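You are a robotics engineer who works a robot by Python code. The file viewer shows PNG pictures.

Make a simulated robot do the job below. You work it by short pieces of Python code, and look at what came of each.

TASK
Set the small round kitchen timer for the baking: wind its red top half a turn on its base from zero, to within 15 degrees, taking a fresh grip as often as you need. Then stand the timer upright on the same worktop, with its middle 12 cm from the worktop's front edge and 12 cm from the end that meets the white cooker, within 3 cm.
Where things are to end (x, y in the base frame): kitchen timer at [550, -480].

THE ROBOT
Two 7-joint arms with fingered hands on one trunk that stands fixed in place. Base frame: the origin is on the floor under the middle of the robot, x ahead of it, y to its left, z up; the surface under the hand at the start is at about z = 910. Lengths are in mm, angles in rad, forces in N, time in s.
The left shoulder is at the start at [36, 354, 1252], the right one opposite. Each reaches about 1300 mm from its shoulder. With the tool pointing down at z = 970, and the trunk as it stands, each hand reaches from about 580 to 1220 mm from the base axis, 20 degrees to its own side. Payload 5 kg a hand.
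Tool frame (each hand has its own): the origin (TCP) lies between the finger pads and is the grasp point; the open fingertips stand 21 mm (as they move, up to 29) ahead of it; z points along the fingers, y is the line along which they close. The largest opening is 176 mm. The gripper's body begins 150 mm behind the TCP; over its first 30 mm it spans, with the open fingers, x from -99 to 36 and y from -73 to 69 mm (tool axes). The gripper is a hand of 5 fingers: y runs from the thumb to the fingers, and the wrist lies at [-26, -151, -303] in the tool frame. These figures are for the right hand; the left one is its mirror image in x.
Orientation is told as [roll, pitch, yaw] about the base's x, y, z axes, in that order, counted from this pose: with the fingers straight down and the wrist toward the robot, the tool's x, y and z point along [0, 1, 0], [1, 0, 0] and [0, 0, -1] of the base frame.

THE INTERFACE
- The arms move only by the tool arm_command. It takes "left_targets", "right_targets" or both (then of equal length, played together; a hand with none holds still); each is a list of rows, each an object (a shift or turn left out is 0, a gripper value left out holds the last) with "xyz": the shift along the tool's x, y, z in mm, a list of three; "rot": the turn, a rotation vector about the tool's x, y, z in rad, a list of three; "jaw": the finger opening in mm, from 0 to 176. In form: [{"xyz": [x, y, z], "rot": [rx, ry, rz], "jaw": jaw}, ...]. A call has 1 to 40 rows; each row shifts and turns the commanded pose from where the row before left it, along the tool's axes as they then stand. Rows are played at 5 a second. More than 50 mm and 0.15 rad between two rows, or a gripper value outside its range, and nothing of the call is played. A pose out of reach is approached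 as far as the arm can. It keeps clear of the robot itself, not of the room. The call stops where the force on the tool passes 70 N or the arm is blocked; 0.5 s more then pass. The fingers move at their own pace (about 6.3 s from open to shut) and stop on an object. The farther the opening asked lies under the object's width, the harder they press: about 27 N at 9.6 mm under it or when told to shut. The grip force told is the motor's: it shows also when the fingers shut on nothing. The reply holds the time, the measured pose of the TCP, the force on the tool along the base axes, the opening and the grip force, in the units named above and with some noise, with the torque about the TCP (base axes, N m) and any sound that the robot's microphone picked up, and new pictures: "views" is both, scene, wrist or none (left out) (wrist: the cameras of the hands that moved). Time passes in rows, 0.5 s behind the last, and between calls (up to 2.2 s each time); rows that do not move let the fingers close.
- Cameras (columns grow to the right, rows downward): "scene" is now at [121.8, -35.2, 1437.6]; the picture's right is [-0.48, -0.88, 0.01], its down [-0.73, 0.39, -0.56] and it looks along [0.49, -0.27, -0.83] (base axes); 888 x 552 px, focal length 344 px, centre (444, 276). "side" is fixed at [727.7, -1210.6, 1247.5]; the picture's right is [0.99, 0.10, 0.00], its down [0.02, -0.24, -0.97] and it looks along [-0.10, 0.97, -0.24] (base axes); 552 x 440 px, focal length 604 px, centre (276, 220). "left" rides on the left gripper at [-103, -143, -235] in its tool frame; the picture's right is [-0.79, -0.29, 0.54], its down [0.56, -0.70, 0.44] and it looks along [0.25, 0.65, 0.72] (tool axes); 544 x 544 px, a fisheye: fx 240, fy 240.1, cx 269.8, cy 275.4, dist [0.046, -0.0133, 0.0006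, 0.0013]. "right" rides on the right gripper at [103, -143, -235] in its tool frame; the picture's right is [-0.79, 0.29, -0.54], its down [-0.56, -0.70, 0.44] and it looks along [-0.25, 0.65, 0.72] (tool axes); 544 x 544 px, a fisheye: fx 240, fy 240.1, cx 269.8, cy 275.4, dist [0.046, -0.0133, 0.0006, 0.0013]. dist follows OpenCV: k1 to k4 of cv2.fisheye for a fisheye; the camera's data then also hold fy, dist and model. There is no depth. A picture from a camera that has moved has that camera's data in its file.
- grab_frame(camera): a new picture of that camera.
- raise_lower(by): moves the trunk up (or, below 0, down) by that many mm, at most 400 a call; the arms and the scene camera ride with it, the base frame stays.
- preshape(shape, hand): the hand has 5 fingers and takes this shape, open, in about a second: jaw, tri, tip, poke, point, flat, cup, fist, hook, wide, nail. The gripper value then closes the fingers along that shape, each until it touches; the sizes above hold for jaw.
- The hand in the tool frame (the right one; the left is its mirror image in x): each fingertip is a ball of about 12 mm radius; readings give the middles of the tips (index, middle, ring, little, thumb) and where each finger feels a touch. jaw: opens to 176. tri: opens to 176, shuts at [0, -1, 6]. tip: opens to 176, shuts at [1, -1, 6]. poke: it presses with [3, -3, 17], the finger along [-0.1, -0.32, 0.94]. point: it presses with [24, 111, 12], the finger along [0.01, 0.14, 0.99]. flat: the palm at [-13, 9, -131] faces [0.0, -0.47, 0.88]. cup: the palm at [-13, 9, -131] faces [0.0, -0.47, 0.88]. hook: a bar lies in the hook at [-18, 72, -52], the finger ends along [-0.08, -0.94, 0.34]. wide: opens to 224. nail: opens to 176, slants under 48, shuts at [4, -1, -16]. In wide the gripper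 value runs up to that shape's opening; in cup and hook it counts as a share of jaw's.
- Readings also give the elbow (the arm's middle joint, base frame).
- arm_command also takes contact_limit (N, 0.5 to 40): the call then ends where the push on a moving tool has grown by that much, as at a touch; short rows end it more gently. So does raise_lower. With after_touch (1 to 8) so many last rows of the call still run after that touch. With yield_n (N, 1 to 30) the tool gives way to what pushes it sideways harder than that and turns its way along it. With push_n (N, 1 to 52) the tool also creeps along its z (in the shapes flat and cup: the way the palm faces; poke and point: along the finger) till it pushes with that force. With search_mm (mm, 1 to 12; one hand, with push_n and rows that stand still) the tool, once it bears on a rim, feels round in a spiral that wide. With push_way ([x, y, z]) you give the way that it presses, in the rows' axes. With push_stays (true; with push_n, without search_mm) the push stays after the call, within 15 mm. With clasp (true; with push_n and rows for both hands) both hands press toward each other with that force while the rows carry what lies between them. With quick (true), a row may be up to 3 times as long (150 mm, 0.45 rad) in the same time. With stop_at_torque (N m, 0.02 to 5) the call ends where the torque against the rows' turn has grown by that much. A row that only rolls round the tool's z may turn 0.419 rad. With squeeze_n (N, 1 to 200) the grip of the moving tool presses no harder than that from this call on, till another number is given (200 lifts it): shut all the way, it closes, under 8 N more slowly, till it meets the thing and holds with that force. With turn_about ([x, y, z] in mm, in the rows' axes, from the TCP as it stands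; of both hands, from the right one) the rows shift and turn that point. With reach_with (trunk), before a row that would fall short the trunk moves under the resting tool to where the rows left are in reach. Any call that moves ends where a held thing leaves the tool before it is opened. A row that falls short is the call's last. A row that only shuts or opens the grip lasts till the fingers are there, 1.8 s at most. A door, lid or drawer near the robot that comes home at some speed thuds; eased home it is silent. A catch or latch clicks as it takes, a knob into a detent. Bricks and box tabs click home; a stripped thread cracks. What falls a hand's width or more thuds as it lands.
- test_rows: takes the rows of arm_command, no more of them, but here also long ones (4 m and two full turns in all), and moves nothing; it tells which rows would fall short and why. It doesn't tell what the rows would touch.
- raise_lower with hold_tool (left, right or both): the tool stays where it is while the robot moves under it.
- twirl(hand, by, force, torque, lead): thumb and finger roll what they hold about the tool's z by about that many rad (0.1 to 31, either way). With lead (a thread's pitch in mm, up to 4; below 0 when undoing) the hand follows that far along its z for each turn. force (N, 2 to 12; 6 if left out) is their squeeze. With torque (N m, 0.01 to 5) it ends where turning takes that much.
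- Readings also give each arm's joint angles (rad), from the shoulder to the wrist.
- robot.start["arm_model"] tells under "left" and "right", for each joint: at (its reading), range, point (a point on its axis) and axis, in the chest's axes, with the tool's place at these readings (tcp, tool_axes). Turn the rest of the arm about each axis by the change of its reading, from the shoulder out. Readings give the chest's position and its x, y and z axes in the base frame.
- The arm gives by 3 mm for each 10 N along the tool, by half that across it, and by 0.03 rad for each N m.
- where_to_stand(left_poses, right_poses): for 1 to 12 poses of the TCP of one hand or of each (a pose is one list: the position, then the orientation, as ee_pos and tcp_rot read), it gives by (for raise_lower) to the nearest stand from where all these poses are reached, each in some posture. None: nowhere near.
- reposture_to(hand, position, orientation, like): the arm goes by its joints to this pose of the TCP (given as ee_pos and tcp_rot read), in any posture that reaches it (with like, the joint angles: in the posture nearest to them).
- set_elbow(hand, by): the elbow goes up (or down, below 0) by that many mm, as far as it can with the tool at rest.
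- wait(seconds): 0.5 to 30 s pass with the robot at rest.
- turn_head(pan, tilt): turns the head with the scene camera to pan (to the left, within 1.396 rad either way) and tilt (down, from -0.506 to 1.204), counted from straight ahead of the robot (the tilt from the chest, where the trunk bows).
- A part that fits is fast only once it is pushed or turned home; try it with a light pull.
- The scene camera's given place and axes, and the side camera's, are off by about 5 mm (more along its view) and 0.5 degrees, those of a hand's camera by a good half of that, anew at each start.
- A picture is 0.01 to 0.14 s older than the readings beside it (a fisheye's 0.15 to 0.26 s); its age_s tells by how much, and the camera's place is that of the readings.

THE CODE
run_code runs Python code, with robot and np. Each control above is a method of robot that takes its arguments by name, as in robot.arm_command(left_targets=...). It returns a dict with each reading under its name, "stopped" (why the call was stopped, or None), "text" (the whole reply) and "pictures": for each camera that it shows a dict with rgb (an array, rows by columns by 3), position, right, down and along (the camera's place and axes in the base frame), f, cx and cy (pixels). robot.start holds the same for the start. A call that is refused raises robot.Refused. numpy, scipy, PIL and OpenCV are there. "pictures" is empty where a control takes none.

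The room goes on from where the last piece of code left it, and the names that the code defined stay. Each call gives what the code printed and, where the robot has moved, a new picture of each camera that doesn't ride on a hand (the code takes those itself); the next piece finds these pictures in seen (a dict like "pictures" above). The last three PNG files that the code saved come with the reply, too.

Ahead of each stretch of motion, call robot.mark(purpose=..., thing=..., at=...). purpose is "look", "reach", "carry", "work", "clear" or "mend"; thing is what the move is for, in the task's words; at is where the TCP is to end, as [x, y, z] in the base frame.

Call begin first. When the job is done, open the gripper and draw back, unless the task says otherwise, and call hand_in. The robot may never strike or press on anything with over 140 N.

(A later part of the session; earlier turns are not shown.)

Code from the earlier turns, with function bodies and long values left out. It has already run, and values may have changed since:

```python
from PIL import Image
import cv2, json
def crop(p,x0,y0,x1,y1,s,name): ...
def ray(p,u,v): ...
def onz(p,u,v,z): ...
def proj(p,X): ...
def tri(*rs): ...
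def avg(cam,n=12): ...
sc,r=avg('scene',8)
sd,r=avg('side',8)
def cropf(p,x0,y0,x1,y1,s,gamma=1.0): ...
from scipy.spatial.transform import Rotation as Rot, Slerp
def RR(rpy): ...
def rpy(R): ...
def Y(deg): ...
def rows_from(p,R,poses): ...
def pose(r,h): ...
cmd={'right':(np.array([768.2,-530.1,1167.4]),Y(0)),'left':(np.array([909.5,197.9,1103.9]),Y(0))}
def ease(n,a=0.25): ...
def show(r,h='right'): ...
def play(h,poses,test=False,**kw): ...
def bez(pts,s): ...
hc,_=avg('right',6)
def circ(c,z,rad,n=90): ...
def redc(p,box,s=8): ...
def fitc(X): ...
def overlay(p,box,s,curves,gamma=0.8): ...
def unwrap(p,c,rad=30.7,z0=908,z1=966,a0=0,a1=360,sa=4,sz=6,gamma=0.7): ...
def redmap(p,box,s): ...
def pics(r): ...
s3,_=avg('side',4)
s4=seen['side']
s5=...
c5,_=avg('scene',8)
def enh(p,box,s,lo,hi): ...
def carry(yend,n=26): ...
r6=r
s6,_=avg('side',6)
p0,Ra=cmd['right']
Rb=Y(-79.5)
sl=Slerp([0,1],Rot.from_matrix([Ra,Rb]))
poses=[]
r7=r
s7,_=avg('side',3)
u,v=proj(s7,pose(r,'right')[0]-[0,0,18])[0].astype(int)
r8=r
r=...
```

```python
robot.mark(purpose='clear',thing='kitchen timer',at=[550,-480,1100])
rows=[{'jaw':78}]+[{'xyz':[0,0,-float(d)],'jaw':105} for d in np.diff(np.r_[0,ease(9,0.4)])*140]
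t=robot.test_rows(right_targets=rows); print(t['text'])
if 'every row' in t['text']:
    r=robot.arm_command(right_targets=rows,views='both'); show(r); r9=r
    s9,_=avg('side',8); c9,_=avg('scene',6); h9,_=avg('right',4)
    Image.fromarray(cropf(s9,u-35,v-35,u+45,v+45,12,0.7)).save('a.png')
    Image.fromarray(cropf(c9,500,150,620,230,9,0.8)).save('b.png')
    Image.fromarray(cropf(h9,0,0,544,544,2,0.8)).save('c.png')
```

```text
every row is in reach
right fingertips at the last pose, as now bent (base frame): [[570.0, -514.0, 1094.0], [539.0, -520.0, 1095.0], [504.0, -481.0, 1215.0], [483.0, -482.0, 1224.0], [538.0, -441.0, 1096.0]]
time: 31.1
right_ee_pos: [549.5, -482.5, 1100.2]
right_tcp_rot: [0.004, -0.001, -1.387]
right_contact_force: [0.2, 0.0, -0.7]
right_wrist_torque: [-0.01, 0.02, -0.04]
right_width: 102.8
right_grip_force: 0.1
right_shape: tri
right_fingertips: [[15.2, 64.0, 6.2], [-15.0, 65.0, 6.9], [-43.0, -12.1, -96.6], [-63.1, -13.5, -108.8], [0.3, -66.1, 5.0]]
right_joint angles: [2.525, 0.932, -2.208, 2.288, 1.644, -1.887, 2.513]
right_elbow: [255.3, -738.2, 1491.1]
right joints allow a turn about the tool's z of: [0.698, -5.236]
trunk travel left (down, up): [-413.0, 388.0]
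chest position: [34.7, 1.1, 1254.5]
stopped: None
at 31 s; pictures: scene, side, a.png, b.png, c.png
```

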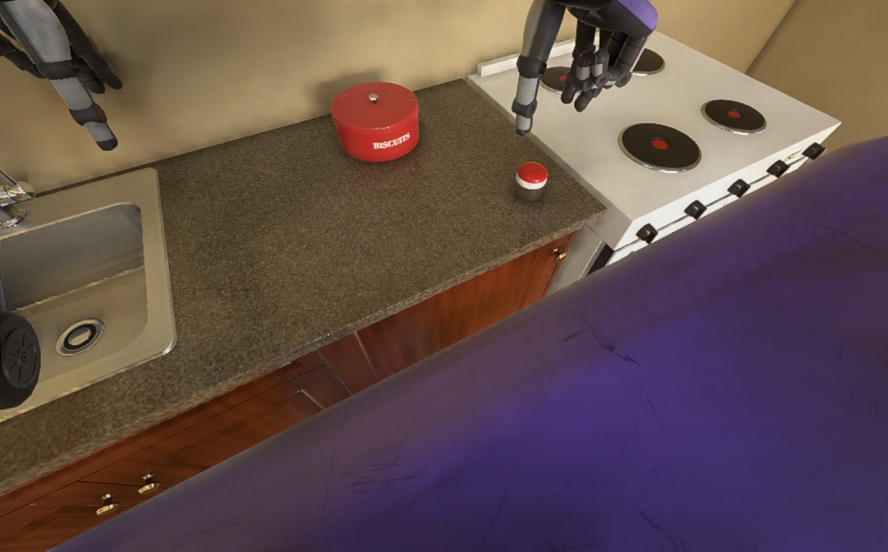

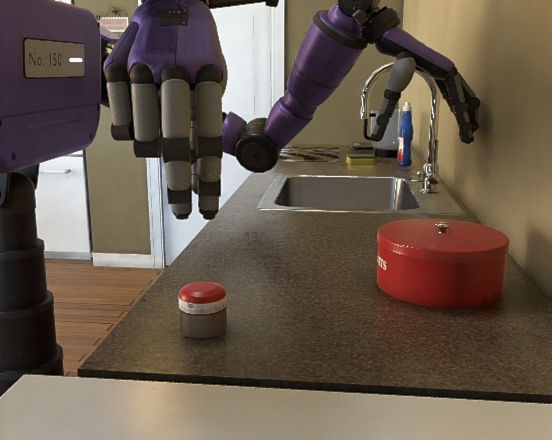

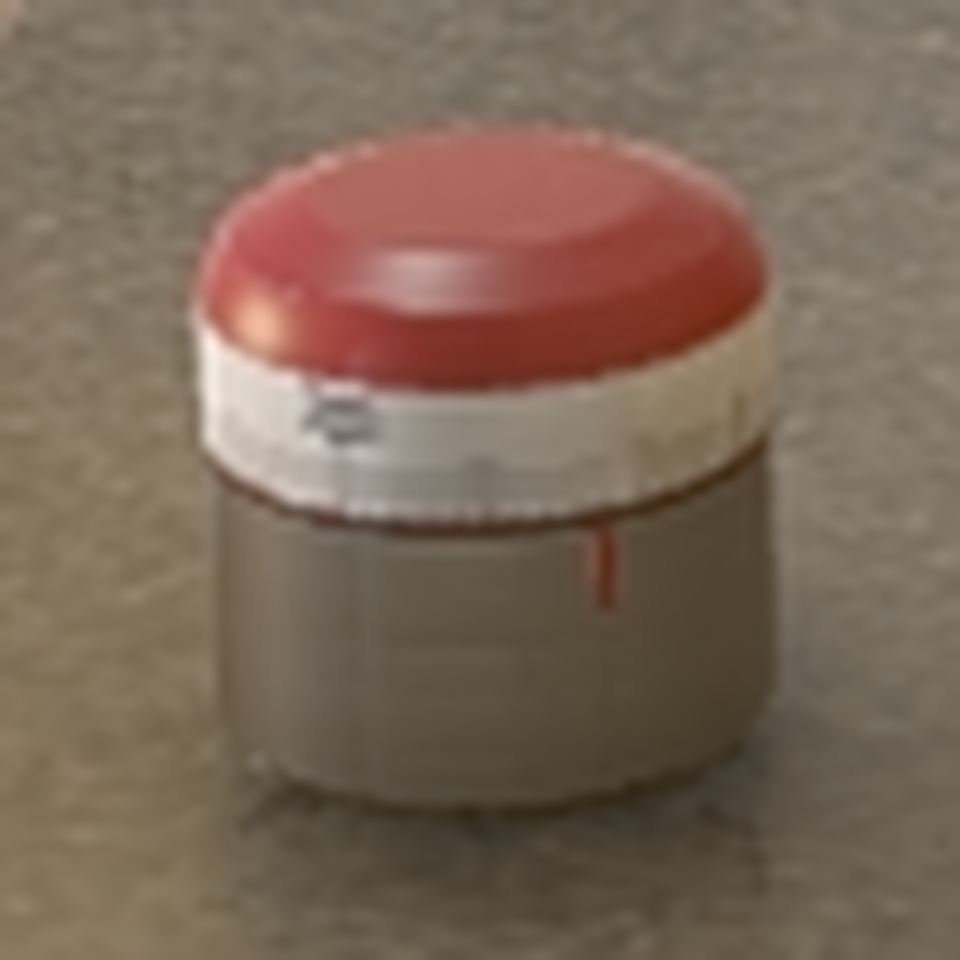

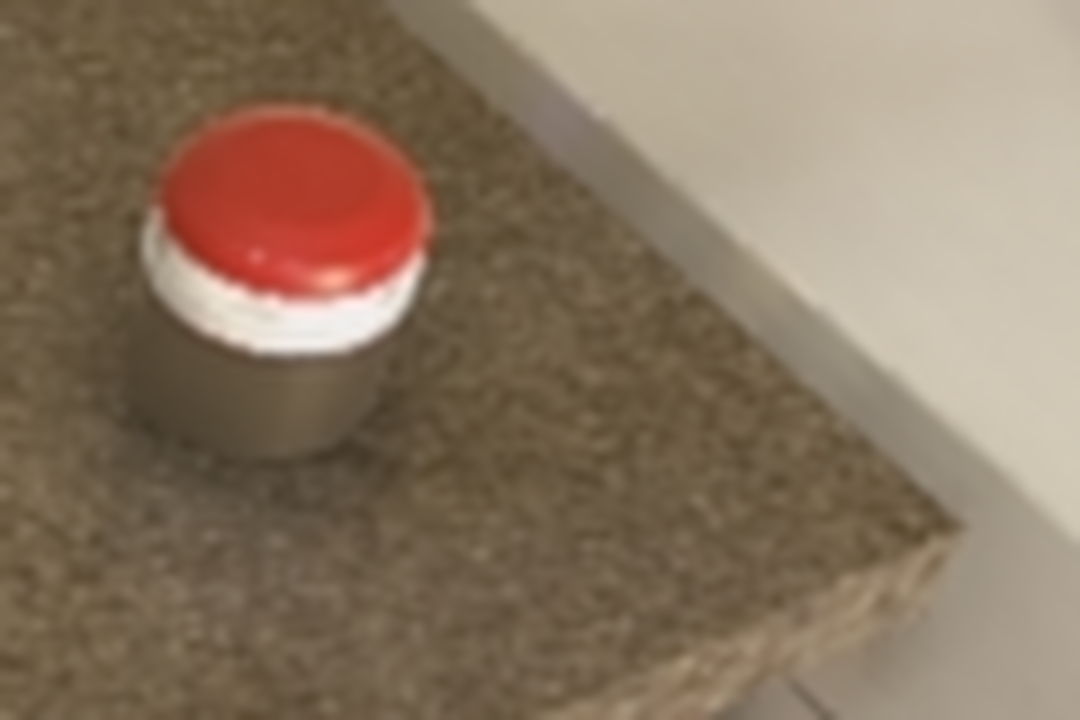

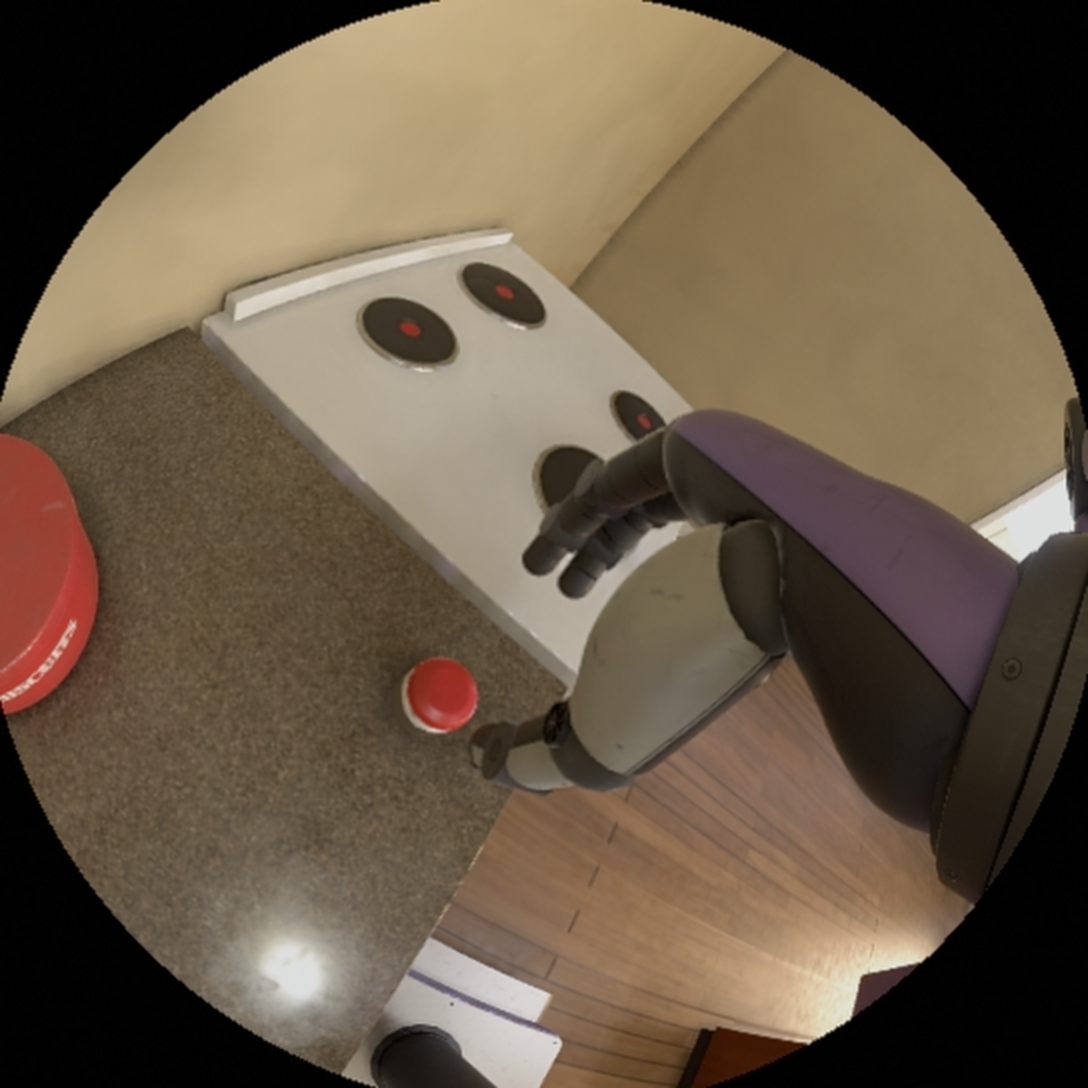

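```python
s9b,_=avg('side',20)
cs=onz(s9b,u-35+492/12-.5,v-35+425/12-.5,943); print('side centre',cs)
A=unwrap(s9b,cs[:2],rad=31.3,a0=200,a1=365,sa=6,sz=9,gamma=0.8)
Image.fromarray(A).save('a.png')
def rm(p,box,s):
    a=np.asarray(p['rgb'],float)[box[1]:box[3],box[0]:box[2]]
    m=(a[...,0]-a[...,1])/(a[...,0]+a[...,1]+1)
    return cv2.resize((np.clip((m-0.05)/0.2,0,1)*255).astype(np.uint8),None,fx=s,fy=s,interpolation=cv2.INTER_NEAREST)
Image.fromarray(np.hstack([rm(sc,(200,296,266,362),7),rm(hc,(203,300,269,366),7),rm(s9b,(u-28,v-28,u+38,v+38),7)])).save('b.png')
c=redc(c5,(195,292,270,360))
rowsI=[unwrap(sc,(492.5,142.6),rad=31.3,a0=130,a1=290,sa=7,sz=7,z0=925,gamma=1.2),unwrap(c5,(493,148),rad=31.3,a0=130,a1=290,sa=7,sz=7,z0=925,gamma=1.2)]
Image.fromarray(np.vstack(rowsI)).save('c.png')
cc=redc(c9,(510,155,555,205))[::6]; ctr=fitc(np.array([onz(c9,a,b,962) for a,b in cc])); corner=onz(c9,500+963/9-.5,150+522/9-.5,910)
print('scene',ctr,corner,ctr[0]-corner[:2]); print('side',cs[:2]-onz(s9b,79,368,910)[:2])
```

```text
side centre [ 555.07557467 -475.09659344  943.        ]
scene (array([ 548. , -480.4]), 31.3) [ 425.21820327 -600.72711972  910.        ] [122.78179673 120.32711972]
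side [120.15975786 121.49496622]
at 31 s; pictures: a.png, b.png, c.png
```

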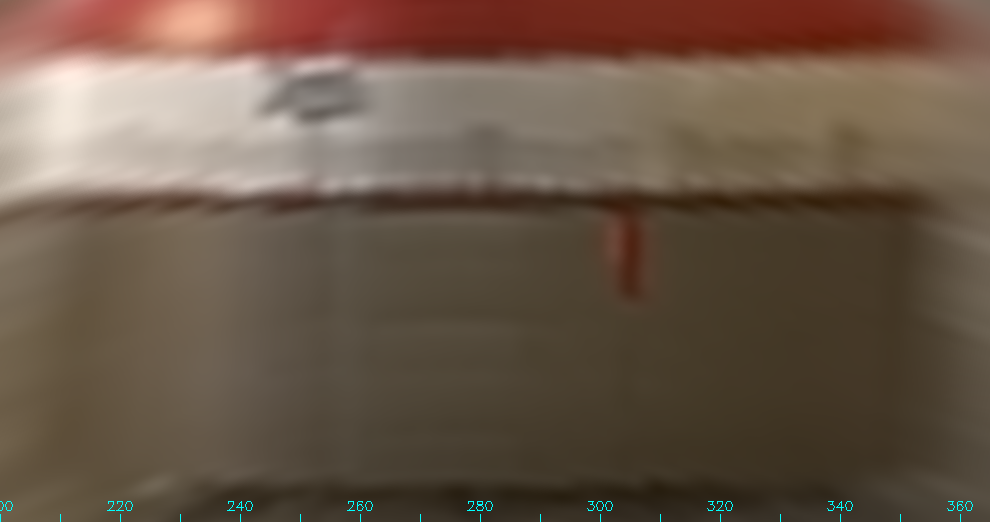

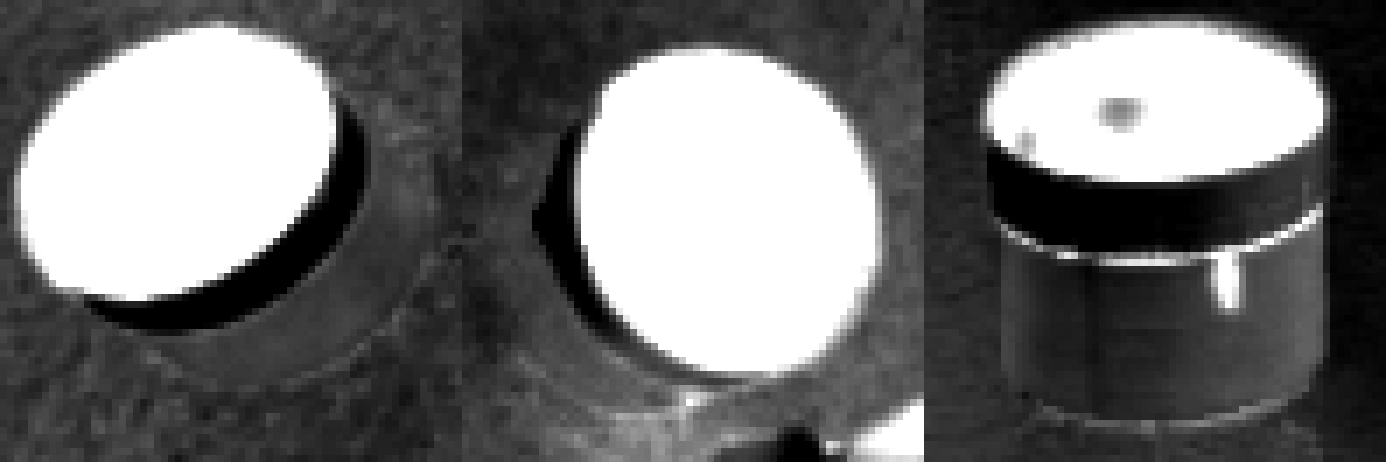

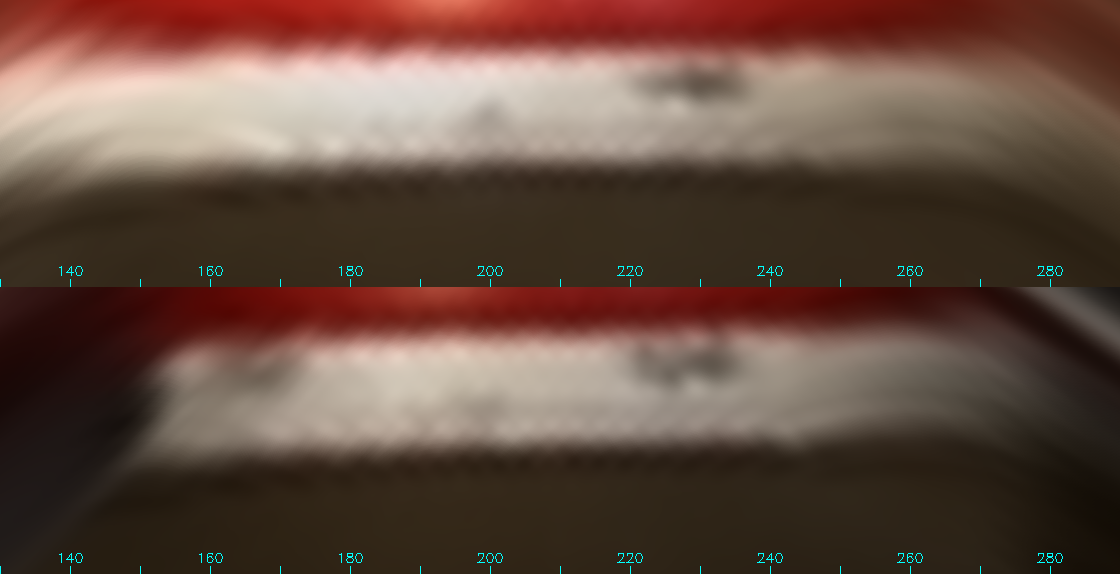

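```python
np.set_printoptions(linewidth=200)
def rv(p,box):
    a=np.asarray(p['rgb'],float)[box[1]:box[3],box[0]:box[2]]
    return (a[...,0]-a[...,1]).round().astype(int)
for nm,q in (('start',sd),('30',s3),('105',s4),('180',s5)): print(nm); print(rv(q,(246,204,255,214)))
def ptr(c,az,r=31.5): return np.array([[c[0]+r*np.cos(np.radians(az)),c[1]+r*np.sin(np.radians(az)),z] for z in (941,937,933)])
print(proj(sc,ptr((492.5,142.6),170))); print(rv(sc,(228,342,241,351)))
print('hand'); print(proj(hc,ptr((490,139.2),350,32.5))); print(rv(hc,(229,352,242,361)))
print('now'); print(rv(s9b,(207,314,218,325)))
Image.fromarray(np.hstack([enh(hc,(200,298,272,370),9,0,100),enh(h9,(184,312,256,384),9,0,130)])).save('b.png')
a=np.asarray(s9b['rgb'],np.float32)[v-12:v+20,u-20:u+32].mean(2)
a=a/cv2.GaussianBlur(a,(0,0),sigmaX=4,sigmaY=0.1)
Image.fromarray((np.clip((cv2.resize(a,None,fx=20,fy=20,interpolation=cv2.INTER_CUBIC)-0.75)/0.4,0,1)*255).astype(np.uint8)).save('a.png')
```

```text
start
[[14 14 14 14 13 12  9  6  4]
 [15 15 15 14 12 10  8  6  4]
 [15 15 14 13 12 10  9  6  4]
 [13 13 12 12 11 11 10  6  4]
 [11 10 10 10 10 11 10  6  4]
 [10 10 10  9  9 10  9  6  4]
 [10 10 10 10  9  9  8  6  4]
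 [10 10 10 10 10  8  7  6  4]
 [10 10  9 10  9  8  7  5  4]
 [10 10  9 10  9  9  7  5  5]]
30
[[ 4  6  8  9 10  8  7  5  3]
 [ 4  5  7  8  9  8  6  5  4]
 [ 3  4  6  8  8  8  7  5  4]
 [ 2  4  6  8 10  9  7  5  4]
 [ 3  4  6  8 10  9  7  5  3]
 [ 4  6  8 10 10 10  7  5  3]
 [ 7  8  9 10 10 10  7  4  2]
 [ 8  9 10 10 11 10  7  4  2]
 [ 9 10 10 11 10  9  6  3  2]
 [ 9 10 10 10 10  8  5  3  2]]
105
[[13 14 15 14 12  8  5  4  2]
 [14 14 14 14 12  9  6  4  3]
 [15 15 14 13 11  9  7  4  3]
 [13 13 12 11 10  9  8  5  3]
 [11 11 11 10 10 10  7  5  4]
 [11 11 11 11 10  9  7  5  3]
 [10 10 10 10 10  9  7  5  4]
 [10  9 10  9 10  8  7  5  5]
 [ 9 10  9 10 10  8  6  4  4]
 [10  9  9  9  9  7  6  4  5]]
180
[[3 4 5 6 6 6 5 4 4]
 [3 4 5 6 7 7 5 4 3]
 [4 5 6 7 8 8 7 4 2]
 [4 6 7 8 8 9 7 4 2]
 [6 6 7 8 8 9 7 4 2]
 [8 7 8 8 8 8 7 5 3]
 [8 8 8 8 9 8 7 5 3]
 [9 8 8 8 8 9 7 5 4]
 [8 9 9 9 9 8 7 5 4]
 [8 9 9 8 8 8 7 5 4]]
[[231.27952955 341.94918091]
 [232.58871674 342.98749555]
 [233.88167029 344.01293532]]
[[15 13 12 13 14 14 14 14 14 14 13 13 13]
 [16 15 14 14 14 14 14 13 14 13 13 13 13]
 [15 14 14 13 13 13 13 13 13 13 14 13 13]
 [13 13 13 12 12 13 13 12 12 13 13 13 13]
 [13 13 13 12 12 12 12 12 12 12 13 12 12]
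 [12 12 12 12 12 12 12 12 12 12 12 12 12]
 [12 12 12 12 12 11 11 11 11 11 12 12 11]
 [11 11 11 11 11 11 11 11 11 11 11 11 10]
 [ 9 10 10 10 10 10 10 10 11 10 10 10 10]]
hand
[[237.04401024 354.87869916]
 [235.84382741 355.37584097]
 [234.66692865 355.86225405]]
[[15 15 17 18 20 22 25 29 33 36 38 40 41]
 [13 13 14 15 16 17 18 20 22 24 25 26 26]
 [11 12 12 13 14 15 16 17 16 16 16 16 16]
 [10 10 10 11 13 15 16 16 14 12 11 10 10]
 [ 8  9 10 10 12 14 15 15 13 10  8  8  8]
 [ 8  8  8  9 10 11 12 11 10  8  7  8  8]
 [ 8  7  7  8  8  8  9  8  8  7  8  8  9]
 [ 7  7  6  6  6  7  7  7  7  7  7  8  8]
 [ 7  7  6  6  6  7  7  7  7  8  8  8  8]]
now
[[13 13 14 18 22 23 18 14 12 12 11]
 [12 11 13 19 28 30 22 14 11 10 10]
 [10 10 13 22 33 36 25 15 11 10 10]
 [10 10 13 23 36 38 26 15 11 10 11]
 [10 10 13 22 33 36 26 15 11 10 11]
 [10 10 12 18 28 33 25 15 11 10 10]
 [10 10 11 15 24 29 23 15 11 10 10]
 [10 10 10 13 19 24 21 14 11 10 10]
 [10 10 10 12 14 17 15 12 11 10 10]
 [10 10 10 10 11 11 11 11 10 10 10]
 [10 10 10 10 10 10 10 10 10 10 10]]
at 31 s; pictures: b.png, a.png
```

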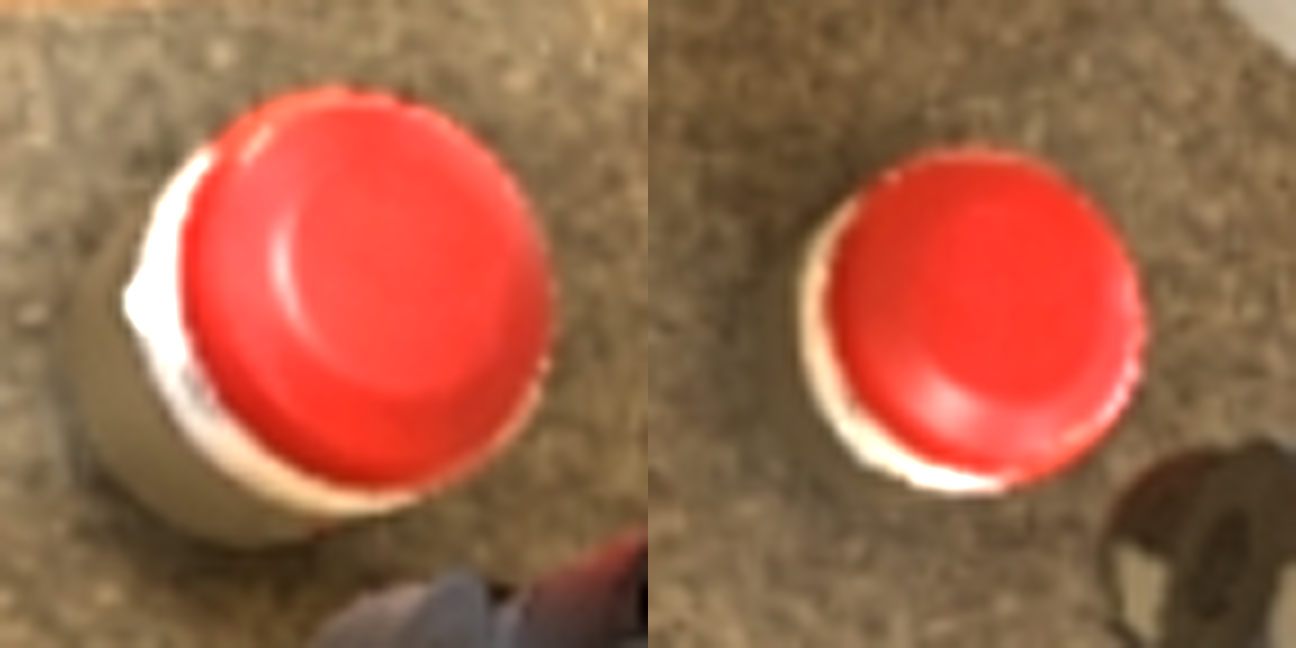

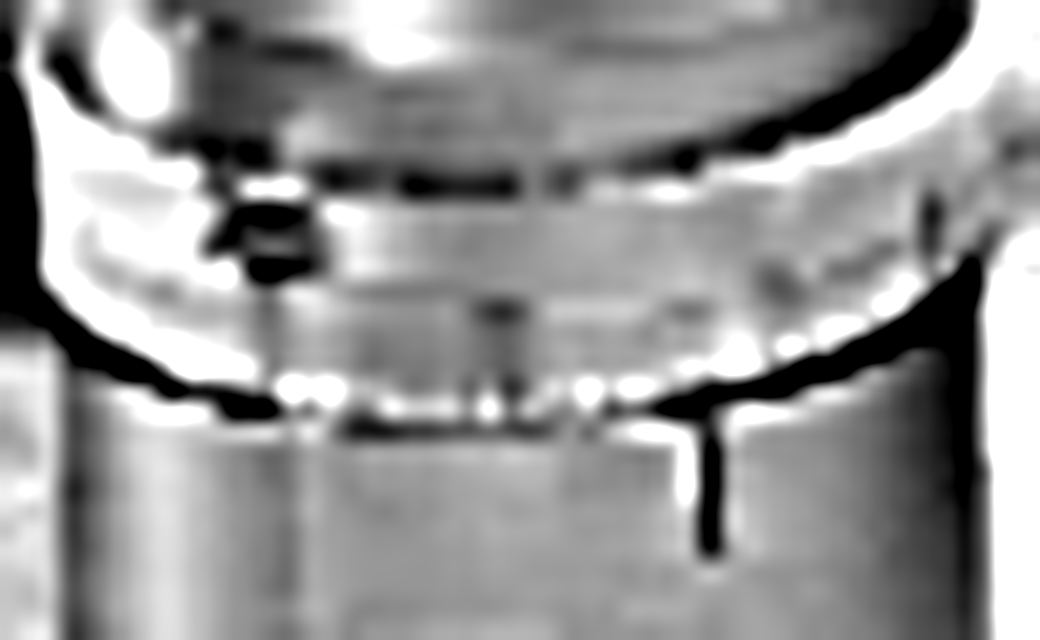

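```python
def ptr_az(q,tcp):
    off=np.r_[cs[:2]-np.array([549.6,-479.3]),0]
    c=tcp+off; z=c[2]-961.5+932.5
    uv=proj(q,[[c[0]+31.3*np.cos(np.radians(305)),c[1]+31.3*np.sin(np.radians(305)),z]])[0]
    x0,y0=int(round(uv[0])),int(round(uv[1]))
    a=np.asarray(q['rgb'],float)[y0-1:y0+3,x0-5:x0+6]; m=(a[...,0]-a[...,1]).mean(0)
    m=np.clip(m-np.linspace(m[:2].mean(),m[-2:].mean(),len(m)),0,None)**2
    uc=x0-5+(m*np.arange(len(m))).sum()/m.sum()
    az=np.arange(290,325,.1); us=proj(q,np.c_[c[0]+31.3*np.cos(np.radians(az)),c[1]+31.3*np.sin(np.radians(az)),np.full(len(az),z)])[:,0]
    return round(uc,2),round(float(np.interp(uc,us,az)),1)
print(ptr_az(s6,pose(r6,'right')[0]),ptr_az(s7,pose(r7,'right')[0]),ptr_az(s9,pose(r8,'right')[0]),ptr_az(s9b,pose(r8,'right')[0]))
def num_az(q):
    A=unwrap(q,cs[:2],rad=31.3,a0=232,a1=272,sa=6,sz=9,gamma=1).astype(float).mean(2)[80:118].mean(0)
    m=np.clip(np.linspace(A[:30].mean(),A[-30:].mean(),len(A))-A-2,0,None)
    return round(232+(m*np.arange(len(m))).sum()/m.sum()/6,2)
print(num_az(s9),num_az(s9b))
r=robot.wait(seconds=2); print(r['time'],[l for l in r['text'].split('\n') if 'sound' in l or 'hear' in l])
s10,_=avg('side',8); print(num_az(s10),ptr_az(s10,pose(r8,'right')[0]))
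Image.fromarray(np.vstack([unwrap(q,cs[:2],rad=31.3,a0=200,a1=365,sa=6,sz=9,z0=926,gamma=0.8) for q in (s9,s10)])).save('a.png')
```

```text
(np.float64(215.01), 303.9) (np.float64(211.14), 303.6) (np.float64(212.06), 304.9) (np.float64(212.12), 305.0)
253.0 253.0
33.1 []
253.21 (np.float64(212.0), 304.7)
at 33 s; pictures: scene, side, a.png
```

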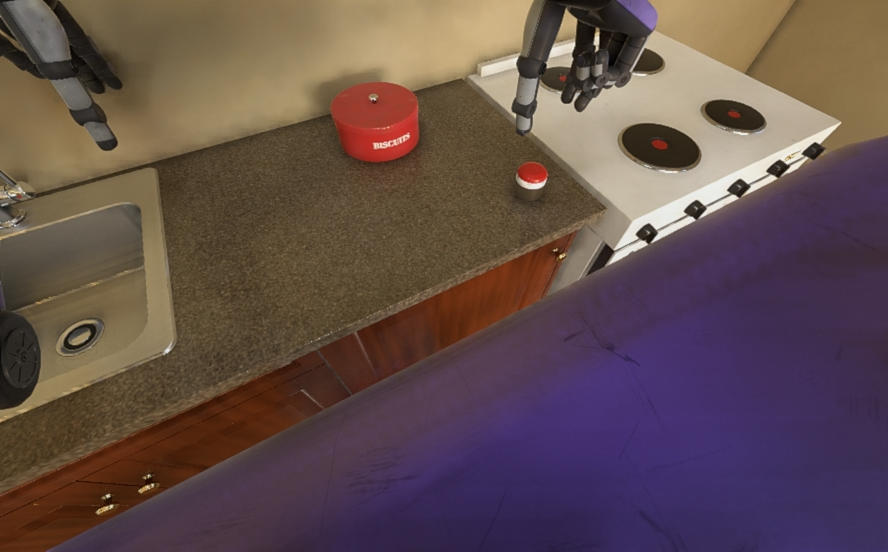

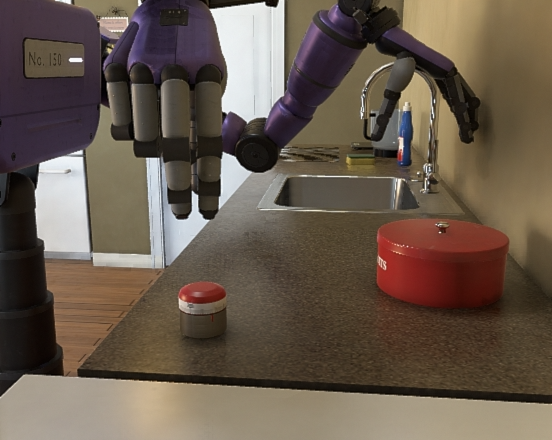

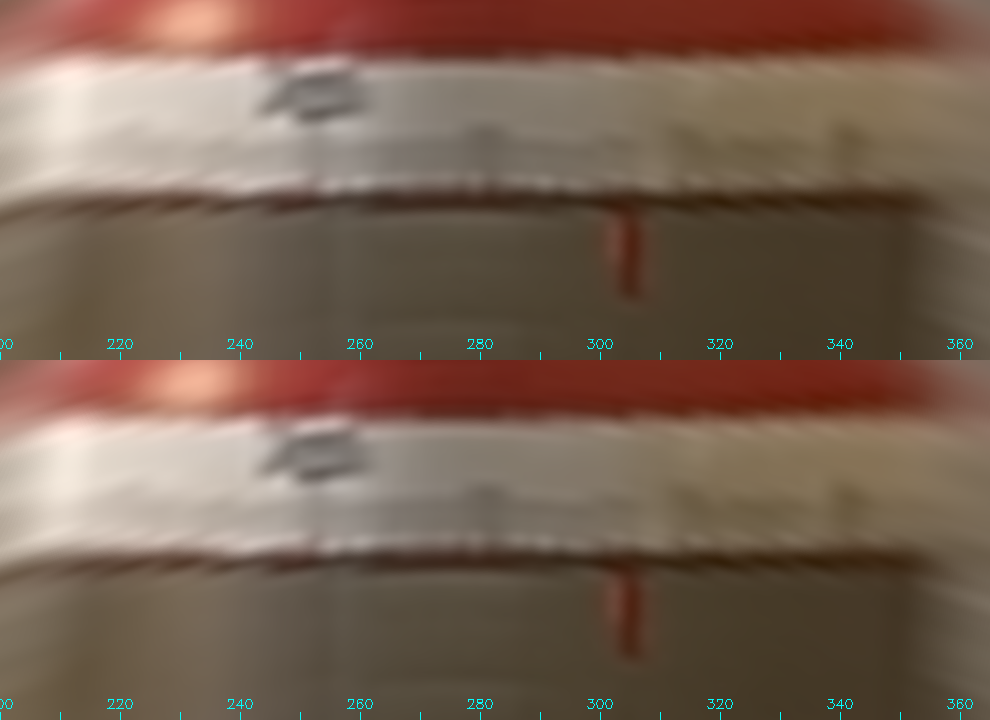

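Request:
hand_in()

```text
Handed in.
```

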